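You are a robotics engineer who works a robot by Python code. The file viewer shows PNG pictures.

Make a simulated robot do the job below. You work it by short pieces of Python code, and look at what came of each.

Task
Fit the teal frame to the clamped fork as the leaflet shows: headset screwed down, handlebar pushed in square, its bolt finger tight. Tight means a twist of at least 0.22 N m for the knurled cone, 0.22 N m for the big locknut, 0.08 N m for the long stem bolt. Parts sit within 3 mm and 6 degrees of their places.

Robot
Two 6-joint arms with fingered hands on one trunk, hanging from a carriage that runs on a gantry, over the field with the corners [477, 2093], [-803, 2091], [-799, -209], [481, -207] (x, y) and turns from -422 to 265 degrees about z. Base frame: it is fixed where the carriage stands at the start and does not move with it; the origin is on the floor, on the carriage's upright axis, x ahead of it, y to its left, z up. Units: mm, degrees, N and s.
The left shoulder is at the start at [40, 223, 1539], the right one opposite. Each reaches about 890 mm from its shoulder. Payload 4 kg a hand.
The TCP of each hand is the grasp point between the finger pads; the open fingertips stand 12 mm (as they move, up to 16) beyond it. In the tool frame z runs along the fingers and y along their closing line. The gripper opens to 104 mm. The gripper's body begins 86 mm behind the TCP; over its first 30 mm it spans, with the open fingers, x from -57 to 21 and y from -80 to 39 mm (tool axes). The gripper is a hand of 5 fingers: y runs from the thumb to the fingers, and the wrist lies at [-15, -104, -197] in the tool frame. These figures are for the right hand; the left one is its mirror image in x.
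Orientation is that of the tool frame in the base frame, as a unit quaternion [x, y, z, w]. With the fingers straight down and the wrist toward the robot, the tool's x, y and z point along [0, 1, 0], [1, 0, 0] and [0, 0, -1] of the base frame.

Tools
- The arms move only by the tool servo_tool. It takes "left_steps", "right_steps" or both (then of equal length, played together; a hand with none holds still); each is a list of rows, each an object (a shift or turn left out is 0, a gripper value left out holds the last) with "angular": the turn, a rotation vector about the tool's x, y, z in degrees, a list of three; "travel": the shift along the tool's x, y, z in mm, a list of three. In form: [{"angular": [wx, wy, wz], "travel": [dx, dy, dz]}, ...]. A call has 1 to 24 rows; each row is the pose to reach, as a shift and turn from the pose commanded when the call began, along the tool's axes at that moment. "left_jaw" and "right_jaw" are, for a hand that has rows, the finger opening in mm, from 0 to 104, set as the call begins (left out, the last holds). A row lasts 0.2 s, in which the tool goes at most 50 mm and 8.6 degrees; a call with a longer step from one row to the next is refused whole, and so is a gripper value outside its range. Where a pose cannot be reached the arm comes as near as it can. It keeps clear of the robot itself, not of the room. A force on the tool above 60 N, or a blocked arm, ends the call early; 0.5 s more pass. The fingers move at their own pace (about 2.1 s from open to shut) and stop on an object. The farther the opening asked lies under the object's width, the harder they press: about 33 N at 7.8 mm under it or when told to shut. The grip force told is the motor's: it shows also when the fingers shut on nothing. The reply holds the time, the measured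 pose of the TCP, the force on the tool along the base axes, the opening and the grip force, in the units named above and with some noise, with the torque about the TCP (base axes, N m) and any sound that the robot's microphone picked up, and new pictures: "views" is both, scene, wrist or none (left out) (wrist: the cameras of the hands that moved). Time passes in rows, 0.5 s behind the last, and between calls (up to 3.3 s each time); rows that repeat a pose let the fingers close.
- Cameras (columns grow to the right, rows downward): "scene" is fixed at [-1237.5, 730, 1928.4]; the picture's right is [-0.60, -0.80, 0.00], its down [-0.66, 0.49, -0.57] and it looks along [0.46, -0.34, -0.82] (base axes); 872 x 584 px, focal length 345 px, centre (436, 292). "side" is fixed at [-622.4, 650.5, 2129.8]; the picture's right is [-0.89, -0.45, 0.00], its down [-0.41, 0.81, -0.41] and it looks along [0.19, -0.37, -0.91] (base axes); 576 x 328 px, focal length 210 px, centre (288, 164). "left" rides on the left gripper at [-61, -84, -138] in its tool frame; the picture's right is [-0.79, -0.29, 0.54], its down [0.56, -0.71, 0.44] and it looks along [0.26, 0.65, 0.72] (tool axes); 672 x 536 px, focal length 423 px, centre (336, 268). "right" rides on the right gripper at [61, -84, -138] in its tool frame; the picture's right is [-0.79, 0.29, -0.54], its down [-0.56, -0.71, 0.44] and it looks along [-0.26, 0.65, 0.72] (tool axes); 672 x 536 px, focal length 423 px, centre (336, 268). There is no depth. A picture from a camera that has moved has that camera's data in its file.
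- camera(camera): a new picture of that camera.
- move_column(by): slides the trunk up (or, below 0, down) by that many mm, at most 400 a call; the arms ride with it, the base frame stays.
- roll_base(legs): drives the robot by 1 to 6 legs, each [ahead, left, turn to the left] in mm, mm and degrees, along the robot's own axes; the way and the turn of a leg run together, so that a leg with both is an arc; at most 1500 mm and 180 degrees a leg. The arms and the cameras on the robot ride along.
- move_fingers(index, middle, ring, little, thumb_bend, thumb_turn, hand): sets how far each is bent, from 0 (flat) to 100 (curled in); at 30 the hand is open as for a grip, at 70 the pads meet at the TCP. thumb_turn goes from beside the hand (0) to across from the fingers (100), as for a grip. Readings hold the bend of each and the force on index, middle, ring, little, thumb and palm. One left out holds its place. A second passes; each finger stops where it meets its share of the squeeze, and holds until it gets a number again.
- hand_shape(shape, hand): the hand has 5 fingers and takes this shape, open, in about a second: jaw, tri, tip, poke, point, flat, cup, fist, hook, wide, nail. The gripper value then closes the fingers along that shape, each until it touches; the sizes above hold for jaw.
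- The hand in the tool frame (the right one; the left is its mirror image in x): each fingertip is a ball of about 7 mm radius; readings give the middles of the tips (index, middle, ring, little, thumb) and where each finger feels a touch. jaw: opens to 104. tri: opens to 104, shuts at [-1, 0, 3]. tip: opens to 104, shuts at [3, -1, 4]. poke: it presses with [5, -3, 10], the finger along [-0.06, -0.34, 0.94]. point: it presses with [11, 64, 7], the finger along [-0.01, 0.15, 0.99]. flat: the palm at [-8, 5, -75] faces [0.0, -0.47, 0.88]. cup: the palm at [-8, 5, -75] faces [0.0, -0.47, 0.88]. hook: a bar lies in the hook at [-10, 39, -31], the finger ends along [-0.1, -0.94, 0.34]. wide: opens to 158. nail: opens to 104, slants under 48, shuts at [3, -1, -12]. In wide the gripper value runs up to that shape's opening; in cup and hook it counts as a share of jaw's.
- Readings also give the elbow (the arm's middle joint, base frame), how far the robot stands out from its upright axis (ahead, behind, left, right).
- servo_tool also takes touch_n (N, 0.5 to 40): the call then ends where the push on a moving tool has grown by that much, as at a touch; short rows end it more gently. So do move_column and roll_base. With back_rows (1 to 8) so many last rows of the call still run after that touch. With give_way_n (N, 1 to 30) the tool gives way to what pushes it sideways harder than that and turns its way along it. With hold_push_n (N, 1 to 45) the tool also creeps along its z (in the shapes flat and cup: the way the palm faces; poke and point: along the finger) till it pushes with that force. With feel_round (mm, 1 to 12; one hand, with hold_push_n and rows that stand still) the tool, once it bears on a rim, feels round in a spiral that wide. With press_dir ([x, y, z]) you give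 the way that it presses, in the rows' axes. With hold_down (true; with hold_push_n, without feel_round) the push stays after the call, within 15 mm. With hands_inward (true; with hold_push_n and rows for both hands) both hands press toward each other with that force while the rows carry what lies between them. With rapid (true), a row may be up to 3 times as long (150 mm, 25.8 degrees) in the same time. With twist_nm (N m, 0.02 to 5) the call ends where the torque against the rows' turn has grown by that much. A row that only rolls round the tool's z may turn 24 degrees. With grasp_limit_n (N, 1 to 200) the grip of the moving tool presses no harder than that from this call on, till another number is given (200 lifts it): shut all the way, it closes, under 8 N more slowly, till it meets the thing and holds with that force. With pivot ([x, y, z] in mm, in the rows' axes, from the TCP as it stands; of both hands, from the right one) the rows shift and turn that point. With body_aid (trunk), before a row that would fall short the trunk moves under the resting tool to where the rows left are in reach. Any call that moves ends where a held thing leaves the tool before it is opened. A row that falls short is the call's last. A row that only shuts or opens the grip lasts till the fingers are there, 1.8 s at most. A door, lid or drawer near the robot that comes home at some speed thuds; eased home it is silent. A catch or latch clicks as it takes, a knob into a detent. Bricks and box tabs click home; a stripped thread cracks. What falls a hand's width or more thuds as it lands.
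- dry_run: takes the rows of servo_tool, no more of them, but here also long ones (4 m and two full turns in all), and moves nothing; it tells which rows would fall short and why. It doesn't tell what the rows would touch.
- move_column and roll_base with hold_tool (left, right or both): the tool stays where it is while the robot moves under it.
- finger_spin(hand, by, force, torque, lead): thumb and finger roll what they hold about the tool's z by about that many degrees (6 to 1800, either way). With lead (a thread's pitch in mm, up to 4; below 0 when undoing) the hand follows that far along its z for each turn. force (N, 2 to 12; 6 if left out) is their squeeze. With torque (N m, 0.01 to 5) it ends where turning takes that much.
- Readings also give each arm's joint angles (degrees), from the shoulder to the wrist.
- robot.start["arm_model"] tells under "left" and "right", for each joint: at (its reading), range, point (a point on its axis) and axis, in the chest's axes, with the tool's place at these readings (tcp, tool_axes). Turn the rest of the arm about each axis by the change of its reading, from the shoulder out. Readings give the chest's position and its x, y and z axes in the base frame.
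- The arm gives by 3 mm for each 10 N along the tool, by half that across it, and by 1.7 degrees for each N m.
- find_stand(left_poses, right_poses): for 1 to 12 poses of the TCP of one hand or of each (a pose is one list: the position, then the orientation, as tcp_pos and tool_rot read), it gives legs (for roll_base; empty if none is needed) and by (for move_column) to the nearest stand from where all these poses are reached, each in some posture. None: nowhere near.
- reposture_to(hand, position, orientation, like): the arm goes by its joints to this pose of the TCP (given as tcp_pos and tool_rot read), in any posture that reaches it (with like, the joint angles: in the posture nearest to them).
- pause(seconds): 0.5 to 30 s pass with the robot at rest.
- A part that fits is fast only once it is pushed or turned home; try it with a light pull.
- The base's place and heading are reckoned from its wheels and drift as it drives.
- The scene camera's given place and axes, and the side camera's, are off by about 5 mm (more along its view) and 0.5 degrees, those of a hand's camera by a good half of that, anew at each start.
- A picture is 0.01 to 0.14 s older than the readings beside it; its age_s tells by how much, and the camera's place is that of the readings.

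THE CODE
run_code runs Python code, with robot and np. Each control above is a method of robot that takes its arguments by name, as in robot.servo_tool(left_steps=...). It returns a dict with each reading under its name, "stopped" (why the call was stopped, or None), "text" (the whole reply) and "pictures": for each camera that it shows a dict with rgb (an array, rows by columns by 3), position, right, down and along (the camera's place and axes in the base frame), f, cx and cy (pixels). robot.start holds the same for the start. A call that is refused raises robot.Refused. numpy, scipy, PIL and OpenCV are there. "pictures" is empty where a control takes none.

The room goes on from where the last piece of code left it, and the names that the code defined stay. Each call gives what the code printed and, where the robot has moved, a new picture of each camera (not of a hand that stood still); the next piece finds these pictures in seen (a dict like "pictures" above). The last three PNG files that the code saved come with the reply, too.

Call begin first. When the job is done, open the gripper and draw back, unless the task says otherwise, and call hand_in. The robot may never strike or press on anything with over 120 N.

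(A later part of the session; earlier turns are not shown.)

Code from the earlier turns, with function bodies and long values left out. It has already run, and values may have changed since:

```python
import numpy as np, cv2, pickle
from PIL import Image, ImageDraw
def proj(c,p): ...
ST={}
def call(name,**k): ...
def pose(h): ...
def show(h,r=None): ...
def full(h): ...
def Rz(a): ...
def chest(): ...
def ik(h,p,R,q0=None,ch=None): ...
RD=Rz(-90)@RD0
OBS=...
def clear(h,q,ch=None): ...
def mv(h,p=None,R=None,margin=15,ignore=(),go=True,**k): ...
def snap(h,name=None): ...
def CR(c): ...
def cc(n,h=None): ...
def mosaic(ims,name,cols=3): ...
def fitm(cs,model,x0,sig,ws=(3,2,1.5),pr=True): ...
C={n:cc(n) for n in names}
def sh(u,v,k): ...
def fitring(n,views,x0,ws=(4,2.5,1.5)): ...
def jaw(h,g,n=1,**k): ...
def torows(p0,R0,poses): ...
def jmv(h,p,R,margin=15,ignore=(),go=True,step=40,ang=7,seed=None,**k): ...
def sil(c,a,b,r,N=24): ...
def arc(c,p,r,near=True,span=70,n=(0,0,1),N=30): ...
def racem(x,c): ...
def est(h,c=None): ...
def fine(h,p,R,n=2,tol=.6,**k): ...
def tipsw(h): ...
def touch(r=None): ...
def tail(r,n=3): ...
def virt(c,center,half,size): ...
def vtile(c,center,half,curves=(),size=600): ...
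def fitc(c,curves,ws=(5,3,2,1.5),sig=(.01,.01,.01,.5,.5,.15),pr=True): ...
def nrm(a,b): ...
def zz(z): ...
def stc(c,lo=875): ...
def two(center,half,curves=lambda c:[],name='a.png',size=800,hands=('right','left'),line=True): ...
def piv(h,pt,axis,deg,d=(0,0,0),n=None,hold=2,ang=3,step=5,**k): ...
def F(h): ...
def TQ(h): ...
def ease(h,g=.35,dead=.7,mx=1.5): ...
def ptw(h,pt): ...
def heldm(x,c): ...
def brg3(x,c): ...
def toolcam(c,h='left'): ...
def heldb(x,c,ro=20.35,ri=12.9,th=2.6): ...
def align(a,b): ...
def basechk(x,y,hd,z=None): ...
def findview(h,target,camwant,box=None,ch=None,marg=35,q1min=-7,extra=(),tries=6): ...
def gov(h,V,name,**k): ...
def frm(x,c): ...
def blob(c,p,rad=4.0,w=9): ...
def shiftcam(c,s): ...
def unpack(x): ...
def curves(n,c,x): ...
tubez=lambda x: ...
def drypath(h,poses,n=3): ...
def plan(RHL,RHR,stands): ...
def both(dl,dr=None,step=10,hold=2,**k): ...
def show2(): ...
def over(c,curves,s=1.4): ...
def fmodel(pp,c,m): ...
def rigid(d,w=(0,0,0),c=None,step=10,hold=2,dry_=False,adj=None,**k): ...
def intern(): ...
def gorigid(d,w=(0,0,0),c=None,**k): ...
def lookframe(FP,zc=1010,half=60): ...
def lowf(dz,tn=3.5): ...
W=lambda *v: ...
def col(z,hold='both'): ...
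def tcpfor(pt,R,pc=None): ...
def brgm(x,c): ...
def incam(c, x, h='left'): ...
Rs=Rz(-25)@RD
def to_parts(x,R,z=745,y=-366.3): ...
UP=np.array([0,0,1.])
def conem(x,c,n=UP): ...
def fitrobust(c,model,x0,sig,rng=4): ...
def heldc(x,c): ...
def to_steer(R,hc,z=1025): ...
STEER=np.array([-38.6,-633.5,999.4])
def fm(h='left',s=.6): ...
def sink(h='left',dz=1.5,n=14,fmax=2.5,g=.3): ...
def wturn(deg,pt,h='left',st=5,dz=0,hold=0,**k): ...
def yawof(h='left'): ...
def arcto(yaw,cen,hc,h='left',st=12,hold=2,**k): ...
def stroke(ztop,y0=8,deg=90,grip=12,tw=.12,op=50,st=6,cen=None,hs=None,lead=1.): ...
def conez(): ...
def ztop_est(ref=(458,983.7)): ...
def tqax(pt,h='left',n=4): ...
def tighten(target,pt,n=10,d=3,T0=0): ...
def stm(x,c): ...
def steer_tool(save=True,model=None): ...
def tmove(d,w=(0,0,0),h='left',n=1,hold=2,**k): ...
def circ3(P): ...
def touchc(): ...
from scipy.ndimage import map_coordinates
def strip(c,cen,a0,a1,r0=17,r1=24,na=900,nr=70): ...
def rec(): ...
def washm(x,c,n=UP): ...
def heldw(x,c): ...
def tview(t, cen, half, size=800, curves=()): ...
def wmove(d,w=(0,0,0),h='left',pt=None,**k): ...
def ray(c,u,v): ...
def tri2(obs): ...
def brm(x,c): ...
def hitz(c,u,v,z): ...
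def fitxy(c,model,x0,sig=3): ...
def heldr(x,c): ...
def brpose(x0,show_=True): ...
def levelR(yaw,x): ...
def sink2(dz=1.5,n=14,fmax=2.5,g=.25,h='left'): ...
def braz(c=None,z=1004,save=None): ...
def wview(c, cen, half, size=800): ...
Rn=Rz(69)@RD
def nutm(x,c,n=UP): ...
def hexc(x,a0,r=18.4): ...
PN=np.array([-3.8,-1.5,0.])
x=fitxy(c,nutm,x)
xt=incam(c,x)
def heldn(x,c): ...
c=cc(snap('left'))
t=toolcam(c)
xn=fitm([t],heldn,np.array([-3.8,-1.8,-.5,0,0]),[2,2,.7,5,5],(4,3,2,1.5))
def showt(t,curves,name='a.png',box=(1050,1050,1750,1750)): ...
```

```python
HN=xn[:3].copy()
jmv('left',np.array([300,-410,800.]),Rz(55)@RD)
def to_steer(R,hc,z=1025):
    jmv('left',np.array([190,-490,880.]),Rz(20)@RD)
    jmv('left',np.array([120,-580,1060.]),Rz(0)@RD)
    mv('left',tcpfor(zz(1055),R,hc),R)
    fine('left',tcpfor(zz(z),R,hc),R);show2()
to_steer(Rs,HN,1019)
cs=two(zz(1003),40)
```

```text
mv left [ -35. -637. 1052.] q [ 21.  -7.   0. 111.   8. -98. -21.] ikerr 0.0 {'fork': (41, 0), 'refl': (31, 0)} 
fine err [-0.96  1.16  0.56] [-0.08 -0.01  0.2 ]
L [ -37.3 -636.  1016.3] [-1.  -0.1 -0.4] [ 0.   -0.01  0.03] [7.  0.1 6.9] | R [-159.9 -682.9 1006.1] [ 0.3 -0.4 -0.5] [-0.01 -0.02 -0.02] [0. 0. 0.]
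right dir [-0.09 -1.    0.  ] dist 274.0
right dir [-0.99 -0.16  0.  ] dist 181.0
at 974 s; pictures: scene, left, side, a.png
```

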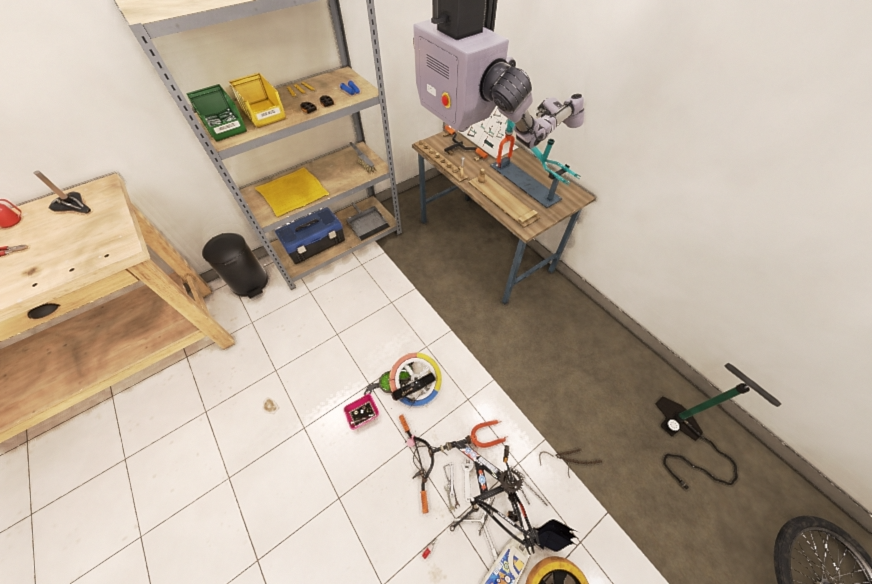

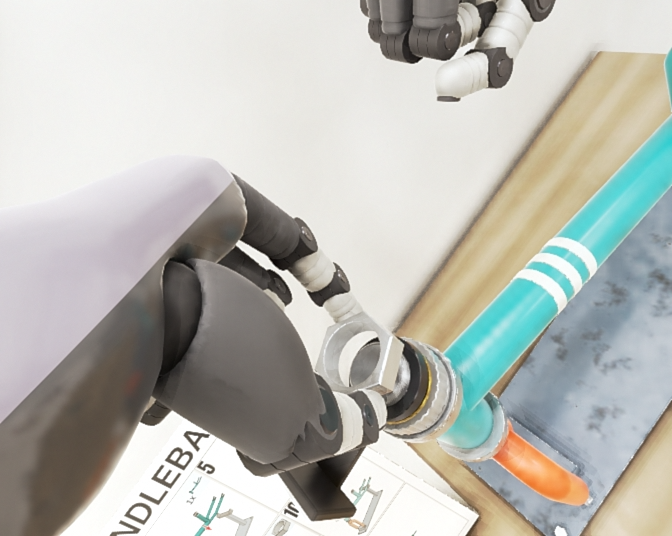

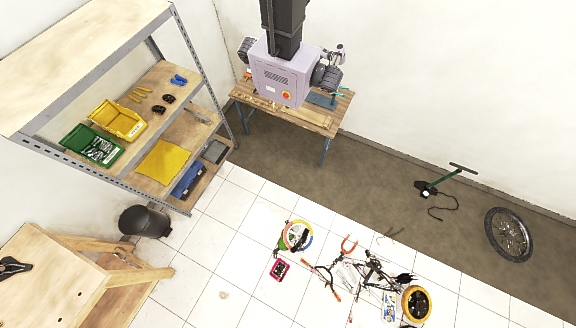

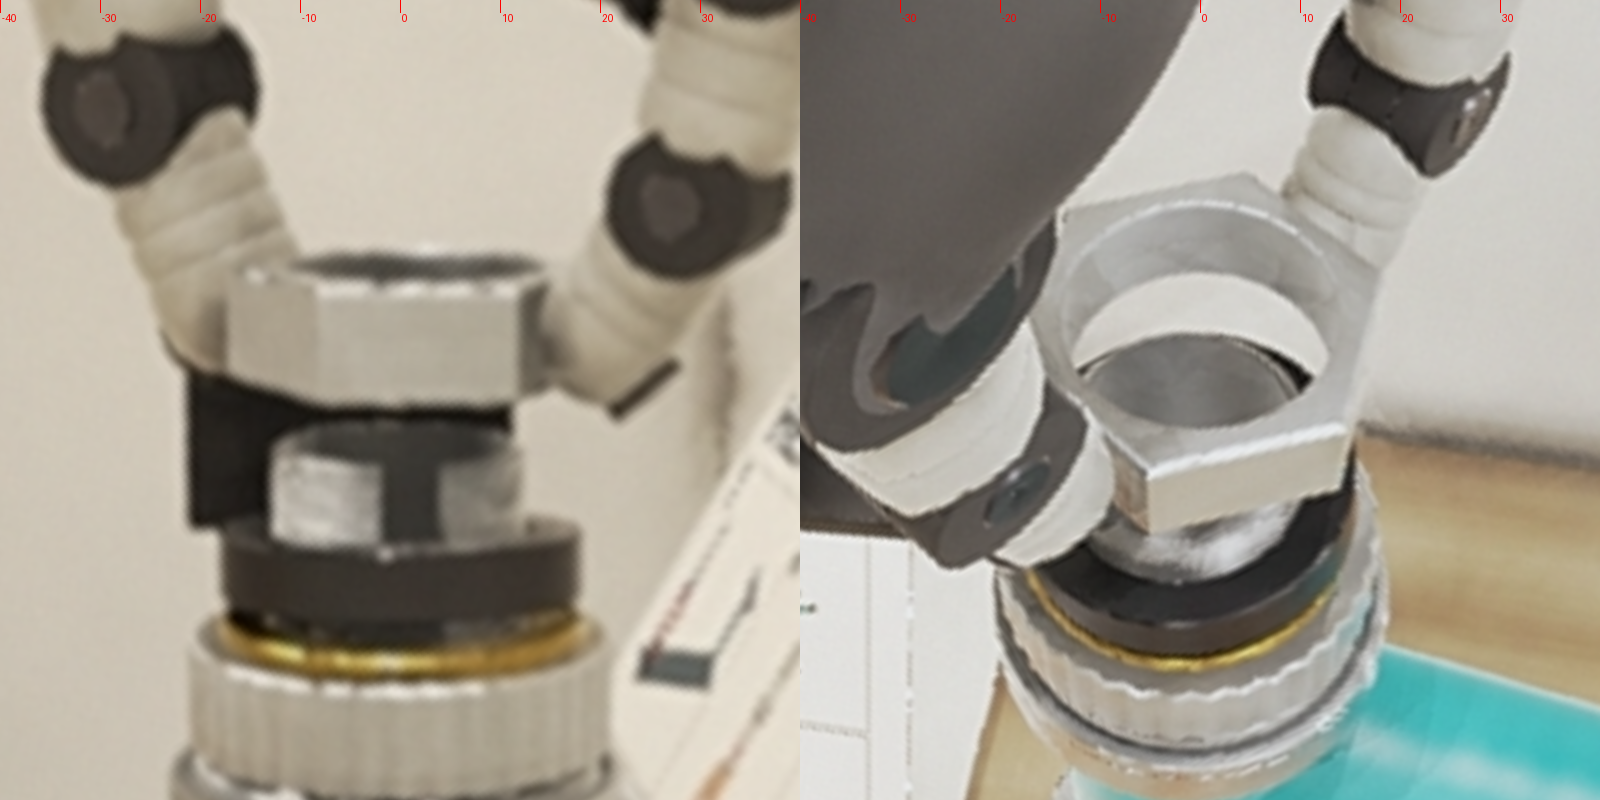

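```python
wmove([1.2,1.4,-3.5],n=2)
cs=two(zz(1003),40,name='b.png')
```

```text
right dir [-0.09 -1.    0.  ] dist 274.0
right dir [-0.99 -0.17  0.  ] dist 180.0
at 975 s; pictures: scene, left, side, b.png
```

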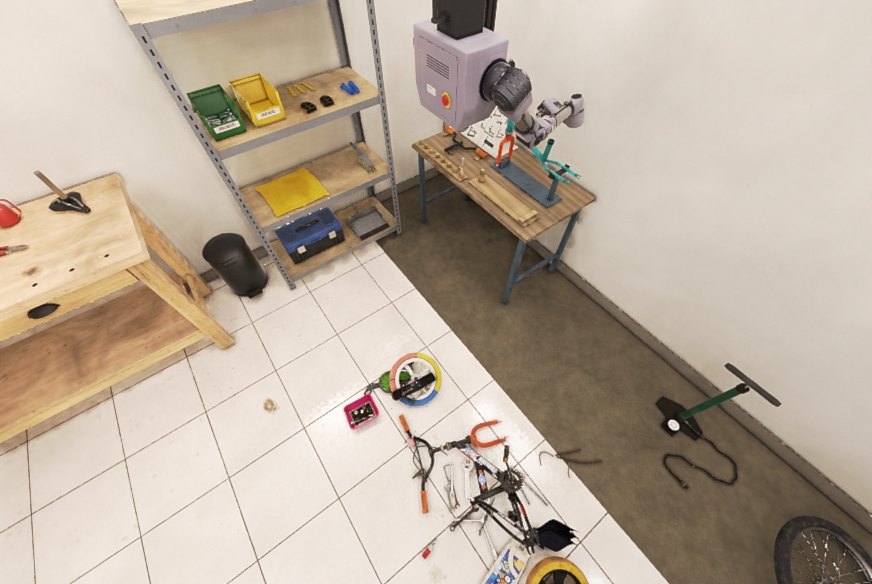

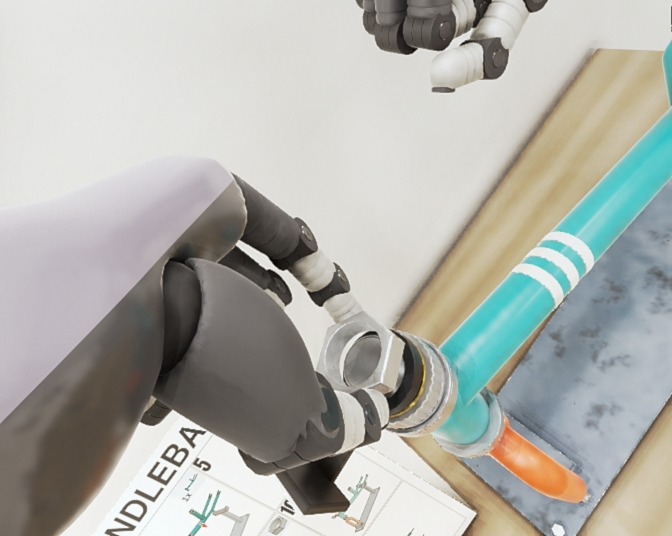

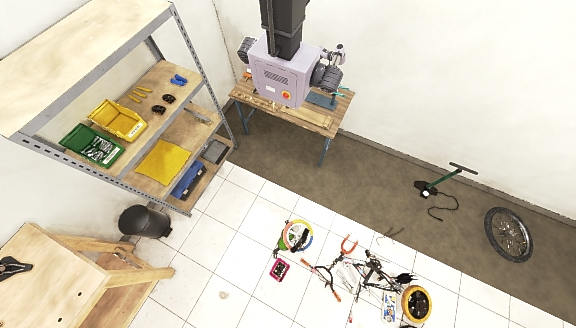

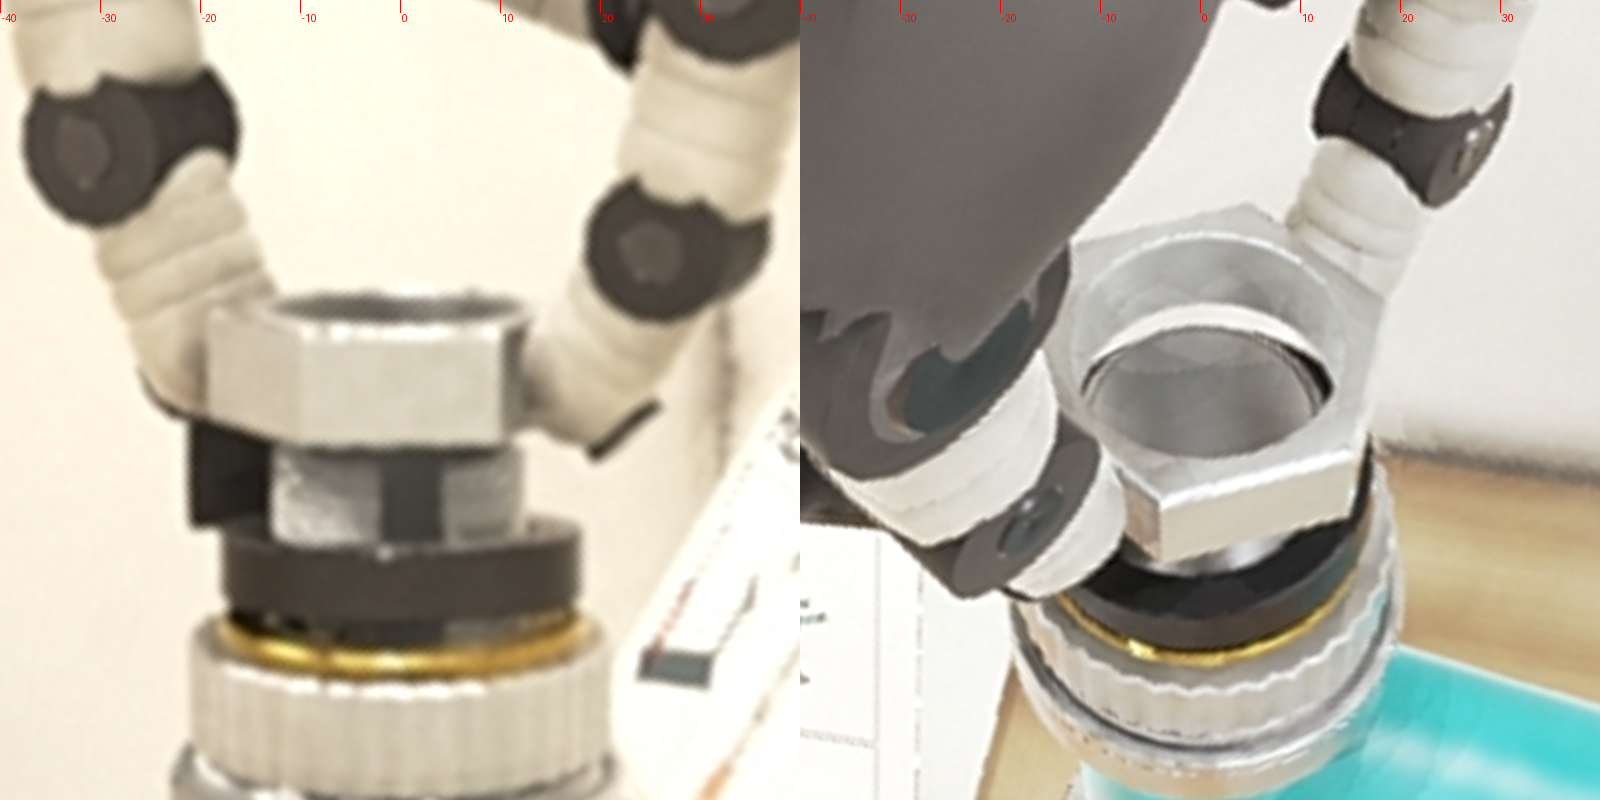

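```python
wmove([0,-.4,-1],n=1)
sink2(1.1,14,2.2)
cs=two(zz(995),40)
```

```text
[-0.36 -0.11 -0.72] [ -35.  -637.1 1010. ] [-0.01 -0.02 -0.01]  
[-0.03 -0.06 -0.4 ] [ -34.6 -634.8 1008.6] [-0.01  0.04  0.01]  
[ 0.06  0.03 -0.34] [ -36.  -636.1 1007.4] [ 0.01  0.   -0.01]  
[ 0.03  0.43 -0.37] [ -35.7 -635.  1008.4] [ 0.02 -0.01  0.02]  
[ 0.18  0.03 -0.11] [ -35.8 -635.7 1006.7] [0.   0.01 0.  ]  
[ 0.05  0.08 -0.13] [ -35.8 -635.7 1006.7] [ 0.01  0.01 -0.04]  
[ 0.6  -0.08  0.05] [ -35.9 -635.3 1004.5] [ 0.01  0.01 -0.03]  
[0.62 0.19 0.21] [ -35.7 -635.5 1002.7] [ 0.02 -0.01  0.04]  
[-0.1   0.71  2.05] [ -35.7 -635.5 1002.4] [ 0.01 -0.02  0.05]  
[ 1.39 -0.36  2.48] [ -36.  -635.3 1002.3] [0.06 0.03 0.03]  
right dir [-0.09 -1.    0.  ] dist 276.0
right dir [-0.99 -0.16  0.  ] dist 178.0
at 987 s; pictures: scene, left, side, a.png
```

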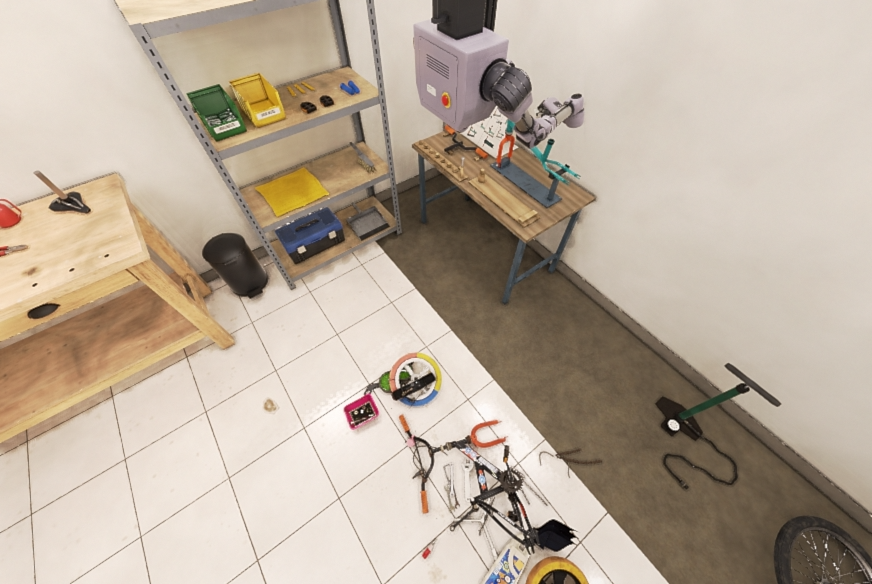

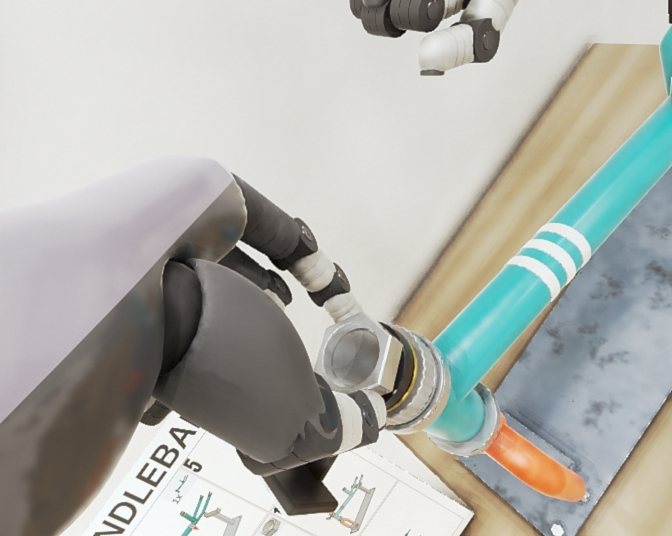

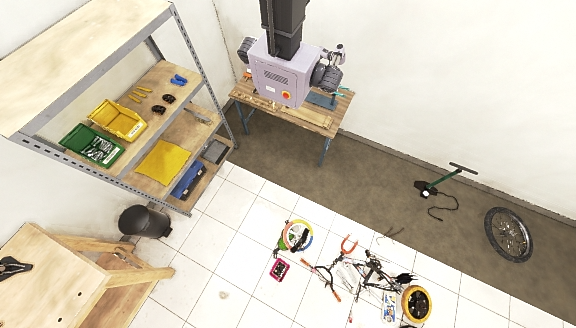

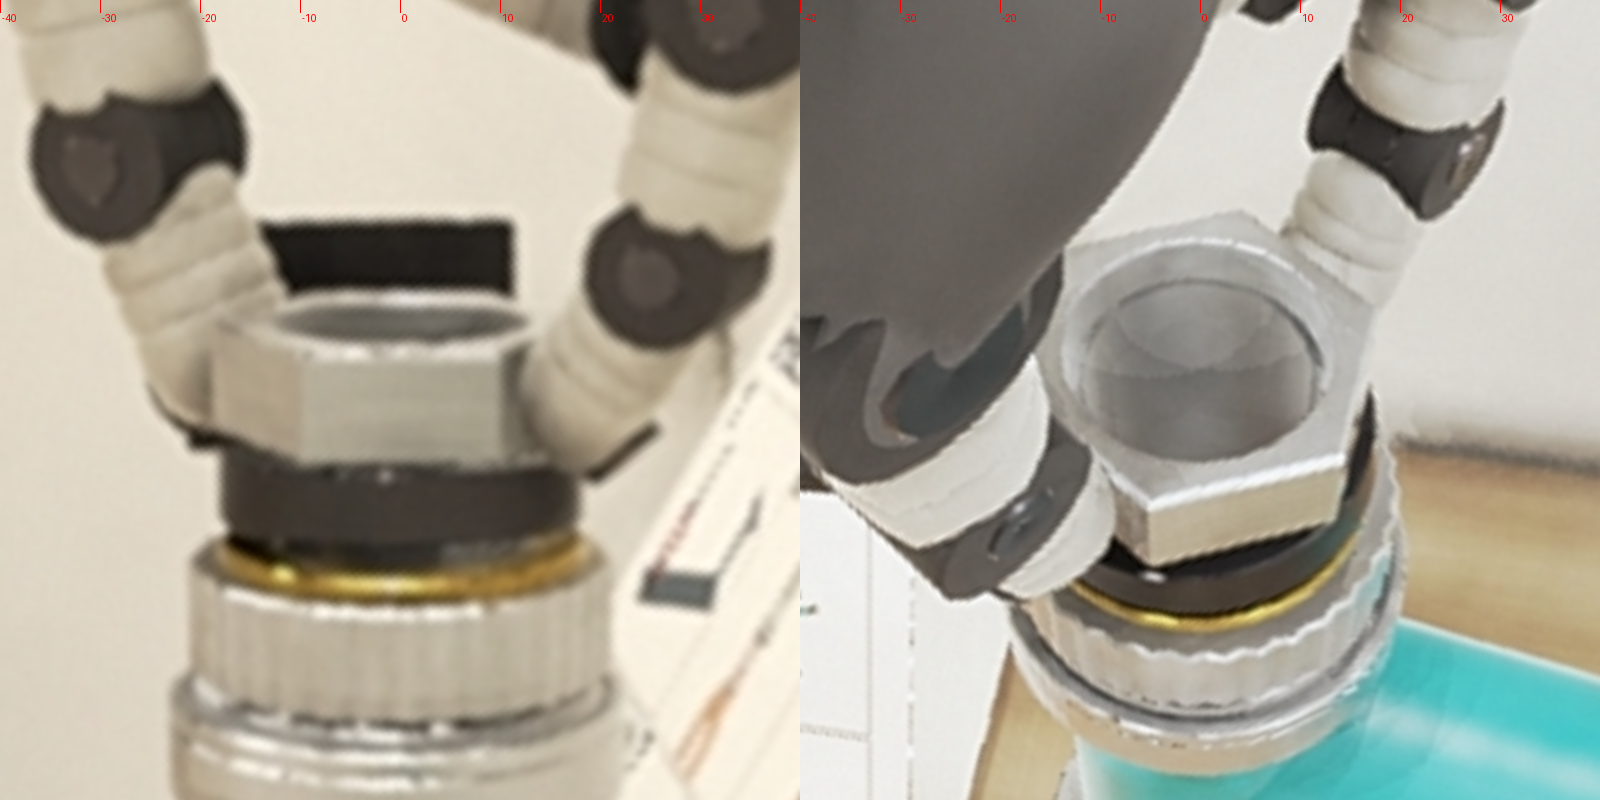

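```python
HN0=np.array([-3.8,-1.8,0.])
print(braz(z=1006))
r=wturn(60,HN0,st=5,hold=1,hold_push_n=2,twist_nm=.15)
jaw('left',46,2)
wturn(-60,HN0,st=10,dz=-2.5,hold=2)
print(braz(z=1006))
cs=two(zz(995),40)
```

```text
(np.float64(33.0), 10.666666666666666)
yaw -84.7 c [ -38.7 -632.3 1003.6] F [ 1.1 -0.4  1. ] T [-0.01  0.03  0.04] [7.0, 0.0, 0.1, 0.0, 8.0, 0.0] None None
yaw -25.1 c [ -38.  -630.6 1005.1] F [-1.3 -0.4 -0.7] T [-0.03 -0.04  0.  ] [0.0, 0.1, 0.1, 0.0, 0.1, 0.0] None None
(np.float64(-40.0), 17.866666666666667)
right dir [-0.09 -1.    0.  ] dist 276.0
right dir [-0.99 -0.15  0.  ] dist 179.0
at 994 s; pictures: scene, left, side, a.png
```

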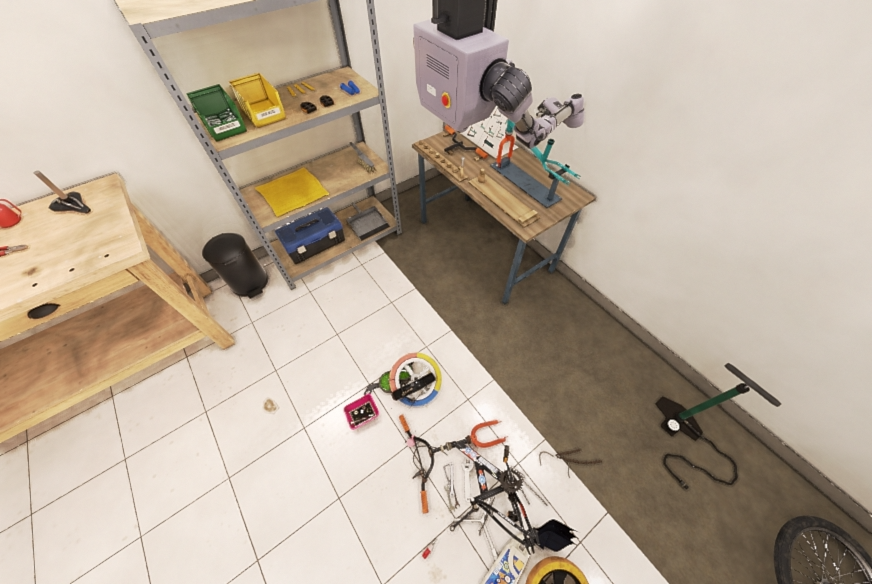

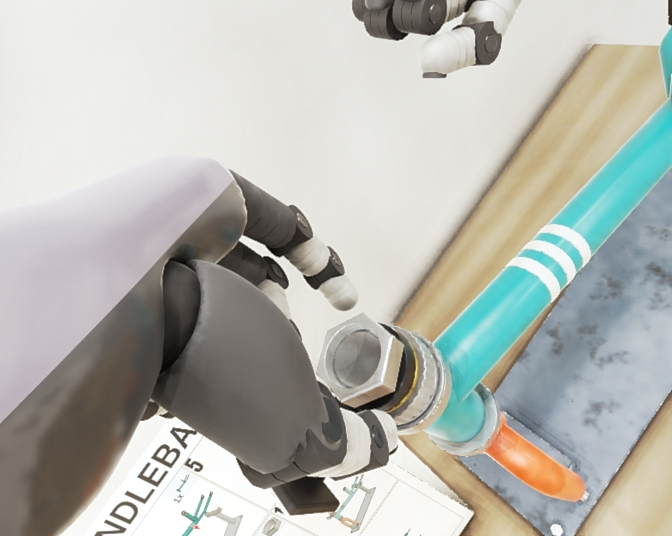

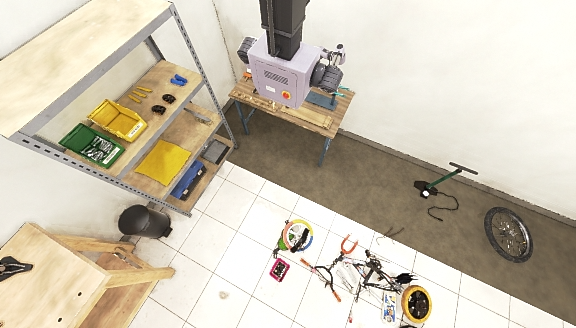

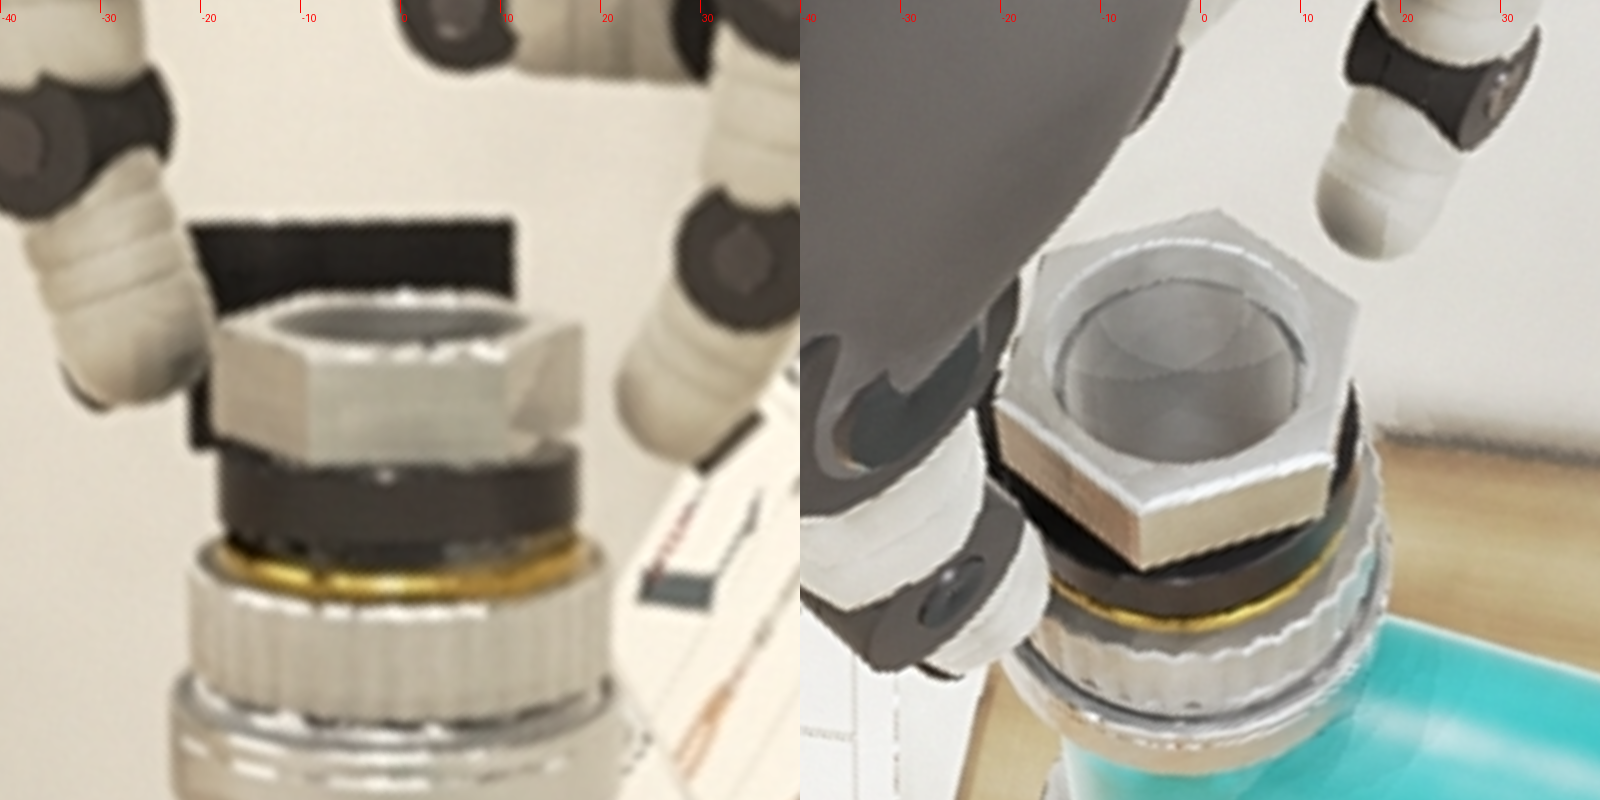

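```python
RC=dict(cs[0])
def rtile(half=40,cen=None,size=800):
    c=dict(RC);c['rgb']=snap('right')['rgb'];c.pop('_g',None);return vtile(c,zz(995) if cen is None else cen,half,[],size)
def plate_edge(im=None):
    A=np.array(im or rtile()).astype(float).mean(2);L=A[240:265].mean(0);lo=L[330:420].mean();hi=np.percentile(L[430:640],85);th=(lo+hi)/2
    i=380
    while i<799 and L[i]<th:i+=1
    e=i-1+(th-L[i-1])/(L[i]-L[i-1]);return round(e,1),round(1.4-(e-514)/10*(330/277)/53*57.3,1)
print(plate_edge())
def nstroke(grip=9,tw=.12,op=46,dz=.177,deg=60):
    jaw('left',10,4,grasp_limit_n=grip);f=fm();g=ST['left_finger_gap'];tc=[t for t in ST['left_touch'] if t is not None]
    e=pose('left')[1].T@np.r_[np.clip(f[:2]*.2,-.5,.5)*(np.abs(f[:2])>1),0]
    print('F',f,'gap',g,np.round(np.mean(tc,0),1),end=' | ')
    y0=yawof();r=wturn(deg,HN0,st=6,dz=dz,twist_nm=tw)
    if r['stopped']: return r
    jaw('left',op,1)
    n=6;rows=[{'angular':[0,0,-deg*(i+1)/n],'travel':[0,0,0]} for i in range(n)]
    call('servo_tool',left_steps=rows+[rows[-1]],pivot=[float(v) for v in HN0])
    d=(STEER-ptw('left',HN0))[:2]
    if np.abs(d).max()>1.3: wmove([d[0]*.6,d[1]*.6,0],hold=1)
    return r
wmove([0,-1.5,-1.5])
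for i in range(6):
    r=nstroke()
    if r['stopped']:break
    print(plate_edge())
cs=two(zz(995),40)
```

```text
(np.float64(514.1), np.float64(1.4))
F [0.33 2.21 0.22] gap 29.4 [-3.6 -1.9  3.1] | yaw -84.9 c [ -37.9 -632.6 1001.8] F [ 0.8  2.6 -0.9] T [ 0.   -0.02  0.07] [7.2, 0.0, 0.0, 0.1, 7.8, 0.0] None None
(np.float64(515.1), np.float64(1.3))
F [0.26 1.72 0.13] gap 28.0 [-3.4 -2.6  3.4] | yaw -85.1 c [ -38.5 -634.  1001.3] F [0.6 3.2 0.7] T [ 0.02 -0.01  0.01] [8.1, 0.0, 0.0, 0.1, 8.4, 0.0] None None
(np.float64(524.7), np.float64(0.0))
F [0.5  1.99 0.03] gap 29.1 [-2.8 -2.4  3.6] | yaw -84.9 c [ -37.  -633.4 1001.9] F [ 0.   0.3 -0.3] T [0.01 0.01 0.04] [8.2, 0.0, 0.0, 0.0, 8.3, 0.1] None None
(np.float64(534.8), np.float64(-1.3))
F [0.37 1.72 0.14] gap 28.3 [-3.4 -1.9  3.8] | yaw -85.1 c [ -37.5 -633.9 1001.2] F [-0.1  2.8  1.2] T [0.02 0.01 0.04] [8.4, 0.0, 0.0, 0.0, 8.2, 0.1] None None
(np.float64(544.3), np.float64(-2.5))
F [0.62 1.47 0.12] gap 29.5 [-3.7 -2.2  3.6] | yaw -85.2 c [ -37.6 -633.1 1001.1] F [ 0.   2.5 -0.7] T [0.04 0.01 0.03] [7.8, 0.0, 0.1, 0.0, 8.0, 0.0] None None
(np.float64(563.5), np.float64(-5.0))
F [0.09 2.33 0.19] gap 30.4 [-3.7 -3.2  3. ] | yaw -84.9 c [ -38.9 -634.6 1001.2] F [-0.8 -0.2  0.5] T [-0.01  0.    0.04] [7.9, 0.0, 0.1, 0.0, 6.9, 0.0] None None
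(np.float64(574.5), np.float64(-6.4))
right dir [-0.09 -1.    0.  ] dist 276.0
right dir [-0.99 -0.17  0.  ] dist 177.0
at 1044 s; pictures: scene, side, a.png
```

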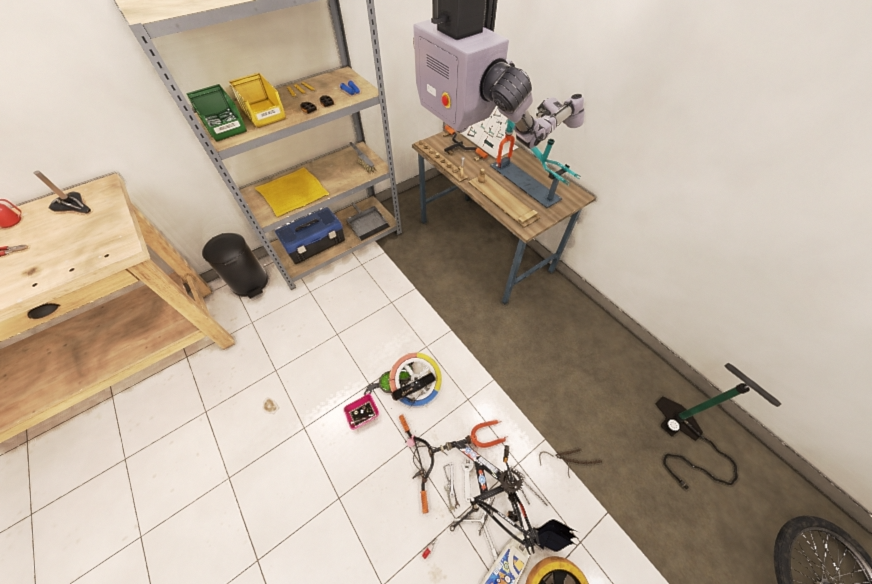

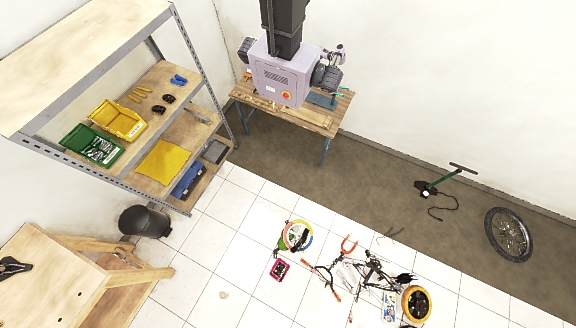

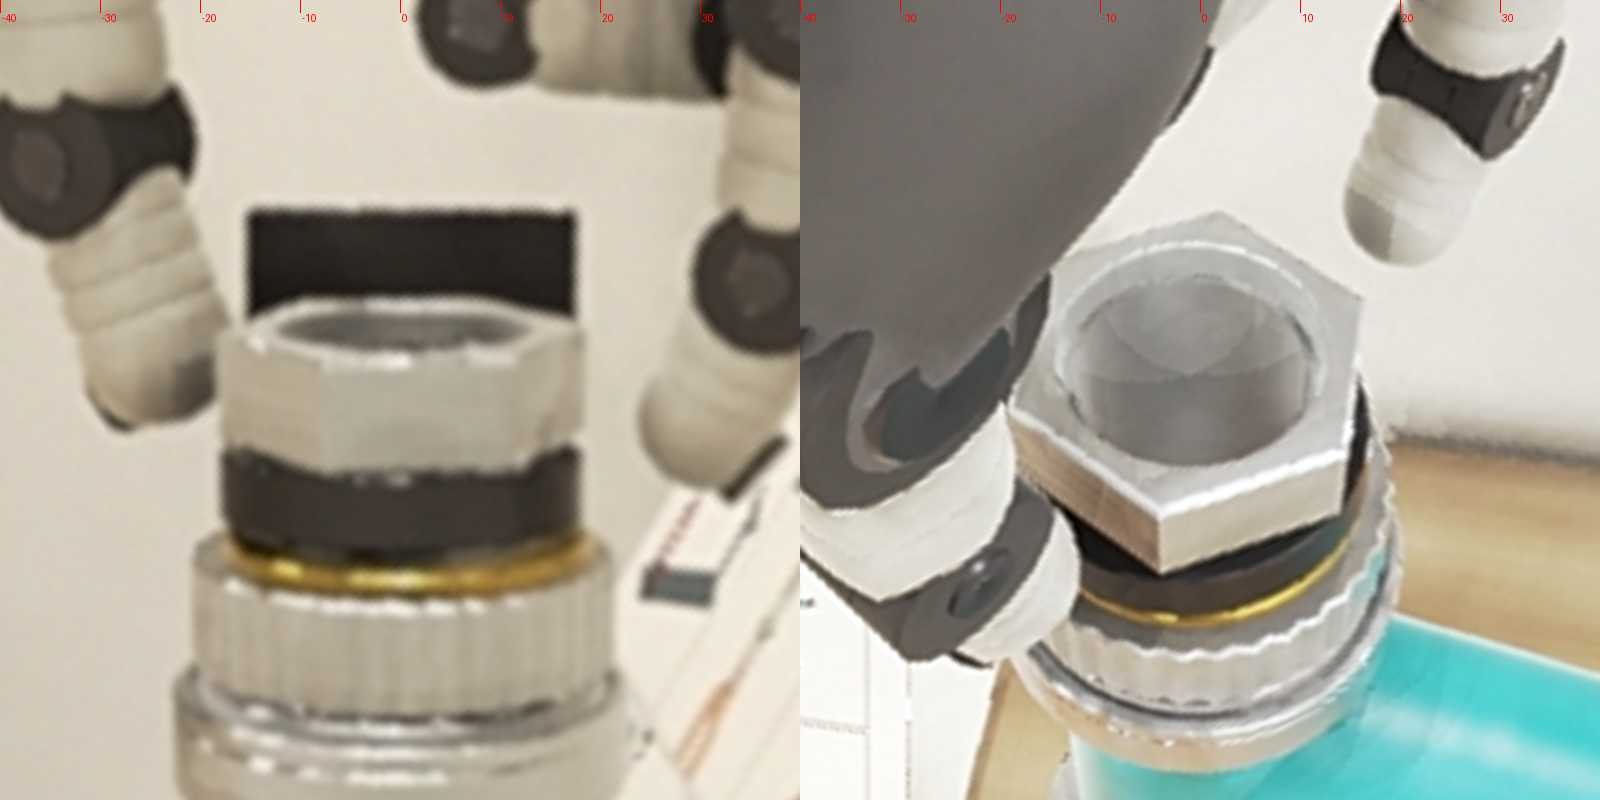

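```python
def plate_edges(im=None):
    A=np.array(im or rtile()).astype(float).mean(2);L=A[235:262].mean(0);lo=np.percentile(L,10);hi=np.percentile(L,75);th=(lo+hi)/2;dark=L<th
    runs=[];i=0
    while i<800:
        if dark[i]:
            j=i
            while j<800 and dark[j]:j+=1
            runs.append((i,j));i=j
        else:i+=1
    a,b=max(runs,key=lambda r:r[1]-r[0]);k=(330/277)/53*57.3/10
    return (a,b),round(1.4-(a-189)*k,1),round(1.4-(b-514)*k,1)
for i in range(8):
    r=nstroke()
    if r['stopped']:break
    print(plate_edges())
cs=two(zz(995),40)
```

```text
F [-0.22  0.67 -0.33] gap 25.4 [-3.8 -2.5  3.4] | yaw -85.2 c [ -38.7 -632.8 1000.3] F [-0.4  0.7 -0.5] T [0.04 0.   0.06] [9.5, 0.1, 0.1, 0.0, 8.5, 0.0] None None
((252, 580), -6.7, -7.1)
F [-0.94  0.61 -0.21] gap 24.1 [-3.6 -3.4  3.3] | yaw -85.1 c [ -38.3 -632.7 1000.9] F [-1.   2.2  0.5] T [ 0.01 -0.04  0.05] [10.2, 0.0, 0.2, 0.0, 9.1, 0.0] None None
((259, 586), -7.6, -7.9)
F [ 0.3   1.67 -0.23] gap 24.3 [-3.6 -2.6  3.6] | yaw -85.1 c [ -39.9 -631.9 1001.1] F [0.1 4.4 1.3] T [0.03 0.   0.03] [9.2, 0.1, 0.0, 0.0, 9.5, 0.0] None None
((276, 603), -9.8, -10.1)
F [-0.07  0.35  0.05] gap 29.1 [-3.3 -1.6  3. ] | yaw -84.7 c [ -38.  -633.1 1000.6] F [-0.4  1.  -0.2] T [-0.03  0.03  0.08] [8.3, 0.1, 0.0, 0.0, 7.9, 0.1] None None
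((296, 622), -12.4, -12.5)
F [-0.02  1.67 -0.06] gap 28.8 [-3.4 -2.4  3.4] | yaw -84.9 c [ -38.3 -632.4 1000.5] F [-0.2  2.9  0. ] T [ 0.02 -0.01  0.04] [7.3, 0.1, 0.0, 0.1, 7.7, 0.0] None None
((316, 642), -15.0, -15.1)
F [ 0.16  1.35 -0.06] gap 26.1 [-3.2 -2.7  3.3] | yaw -84.7 c [ -38.9 -634.6  999.4] F [-0.7  0.9 -0.8] T [0.03 0.03 0.03] [8.9, 0.1, 0.0, 0.0, 8.3, 0.0] None None
((335, 660), -17.4, -17.4)
F [ 0.48  1.56 -0.37] gap 26.6 [-3.2 -2.3  3.6] | yaw -84.9 c [ -39.2 -632.8  999.7] F [ 0.2  1.1 -0.3] T [0.04 0.01 0.  ] [8.4, 0.1, 0.0, 0.0, 8.7, 0.0] None None
((352, 676), -19.6, -19.5)
F [0.29 1.32 0.21] gap 26.1 [-3.6 -2.1  3.2] | yaw -85.1 c [ -38.2 -632.2 1000.8] F [1.5 0.9 0.2] T [-0.01  0.05  0.  ] [7.6, 0.0, 0.1, 0.0, 8.7, 0.0] None None
((375, 699), -22.6, -22.4)
right dir [-0.09 -1.    0.  ] dist 277.0
right dir [-0.98 -0.17  0.  ] dist 176.0
at 1110 s; pictures: scene, side, a.png
```

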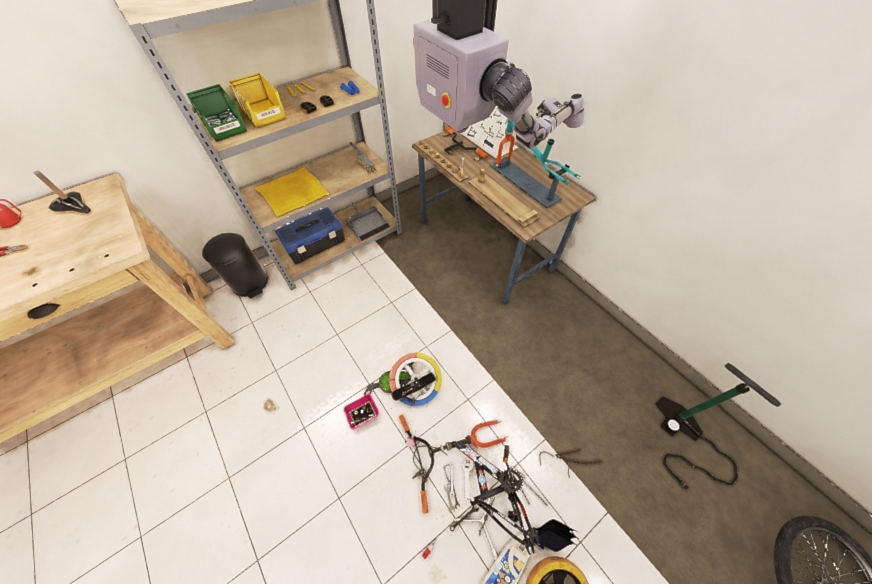

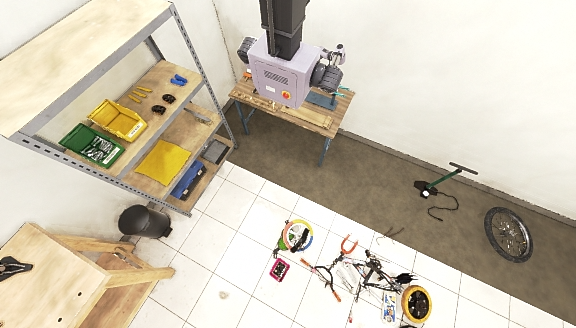

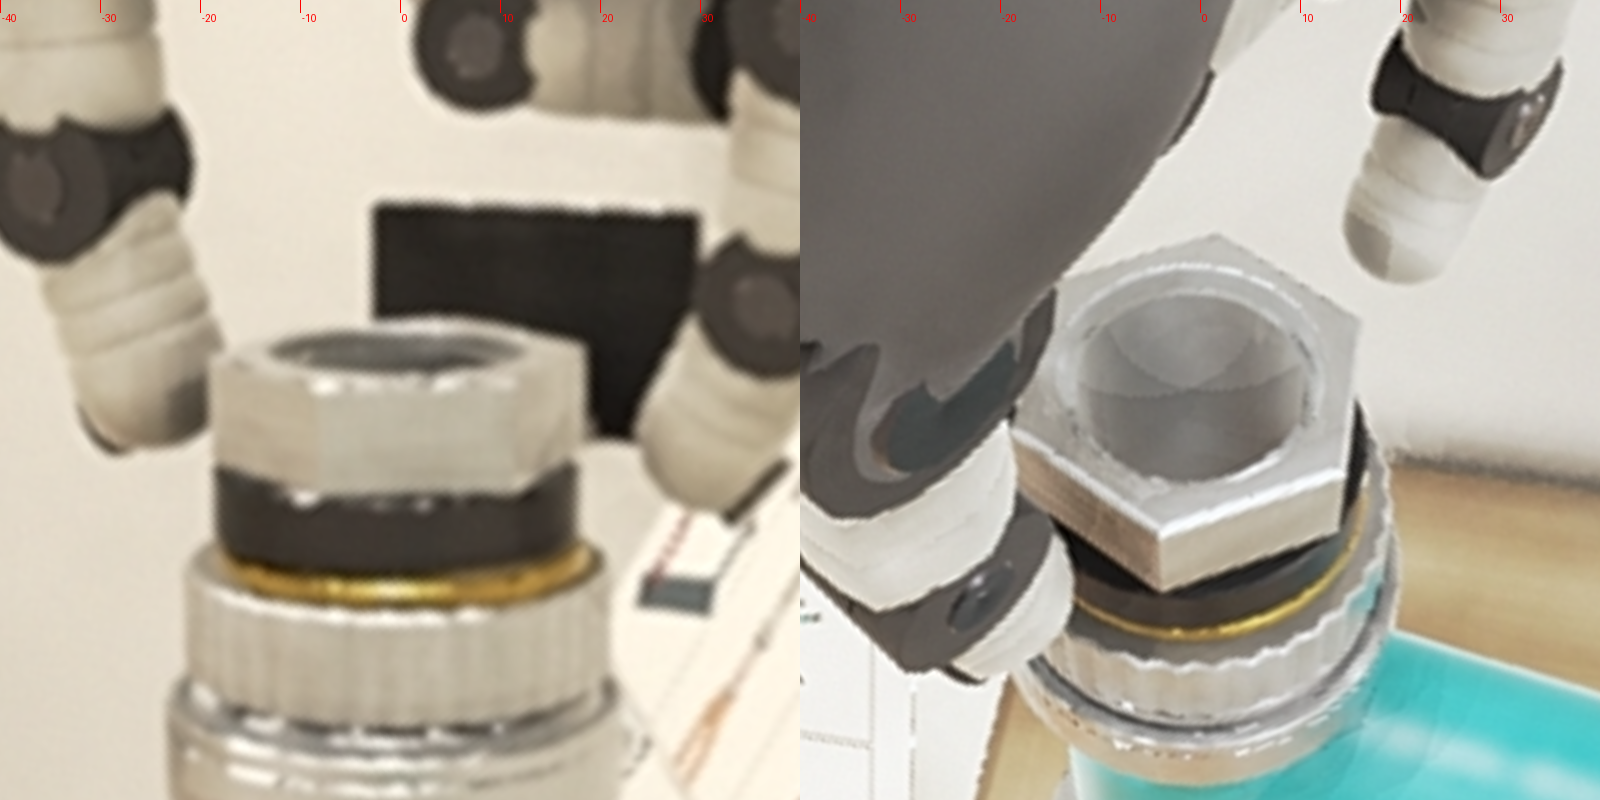

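```python
for i in range(6):
    r=nstroke(tw=.1)
    if r['stopped']:break
    print(plate_edges())
cs=two(zz(995),40)
```

```text
F [0.78 2.41 0.14] gap 26.6 [-3.2 -1.9  3.4] | yaw -84.8 c [ -38.6 -631.4  999.8] F [1.7 3.1 0.1] T [ 0.01 -0.02  0.02] [7.3, 0.0, 0.0, 0.1, 9.8, 0.0] None None
((409, 757), -26.9, -29.9)
F [0.78 2.83 0.24] gap 28.6 [-2.9 -2.6  3.9] | yaw -85.2 c [ -38.6 -633.3  999.9] F [0.5 3.3 0.2] T [-0.02  0.01  0.  ] [7.5, 0.0, 0.0, 0.1, 8.6, 0.0] None None
((431, 761), -29.8, -30.4)
F [1.01 2.75 0.17] gap 31.2 [-3.4 -2.8  3.2] | yaw -85.2 c [ -40.3 -632.4  999.6] F [0.9 2.9 0.1] T [0.04 0.02 0.02] [6.8, 0.0, 0.1, 0.0, 7.6, 0.1] None None
((432, 755), -29.9, -29.6)
F [0.24 1.66 0.23] gap 29.9 [-3.8 -3.4  3.7] | yaw -85.1 c [ -38.9 -632.8  998.3] F [0.2 3.1 0.6] T [-0.01  0.03  0.05] [7.7, 0.0, 0.1, 0.0, 8.3, 0.0] None None
((440, 757), -30.9, -29.9)
F [0.   1.   0.55] gap 26.8 [-3.8 -2.1  3.8] | yaw -85.2 c [ -38.3 -632.9  999. ] F [-0.9  1.4  0.6] T [-0.01  0.03  0.05] [8.5, 0.1, 0.0, 0.0, 8.1, 0.1] None None
((447, 736), -31.8, -27.2)
F [ 0.17  1.34 -0.11] gap 27.6 [-3.4 -2.8  3.5] | yaw -85.1 c [ -39.3 -633.4  999.4] F [ 1.1  2.9 -0.1] T [0.   0.   0.03] [7.8, 0.1, 0.0, 0.0, 8.5, 0.0] None None
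((560, 744), -46.4, -28.2)
right dir [-0.09 -1.    0.  ] dist 277.0
right dir [-0.98 -0.19  0.  ] dist 173.0
at 1161 s; pictures: scene, side, a.png
```

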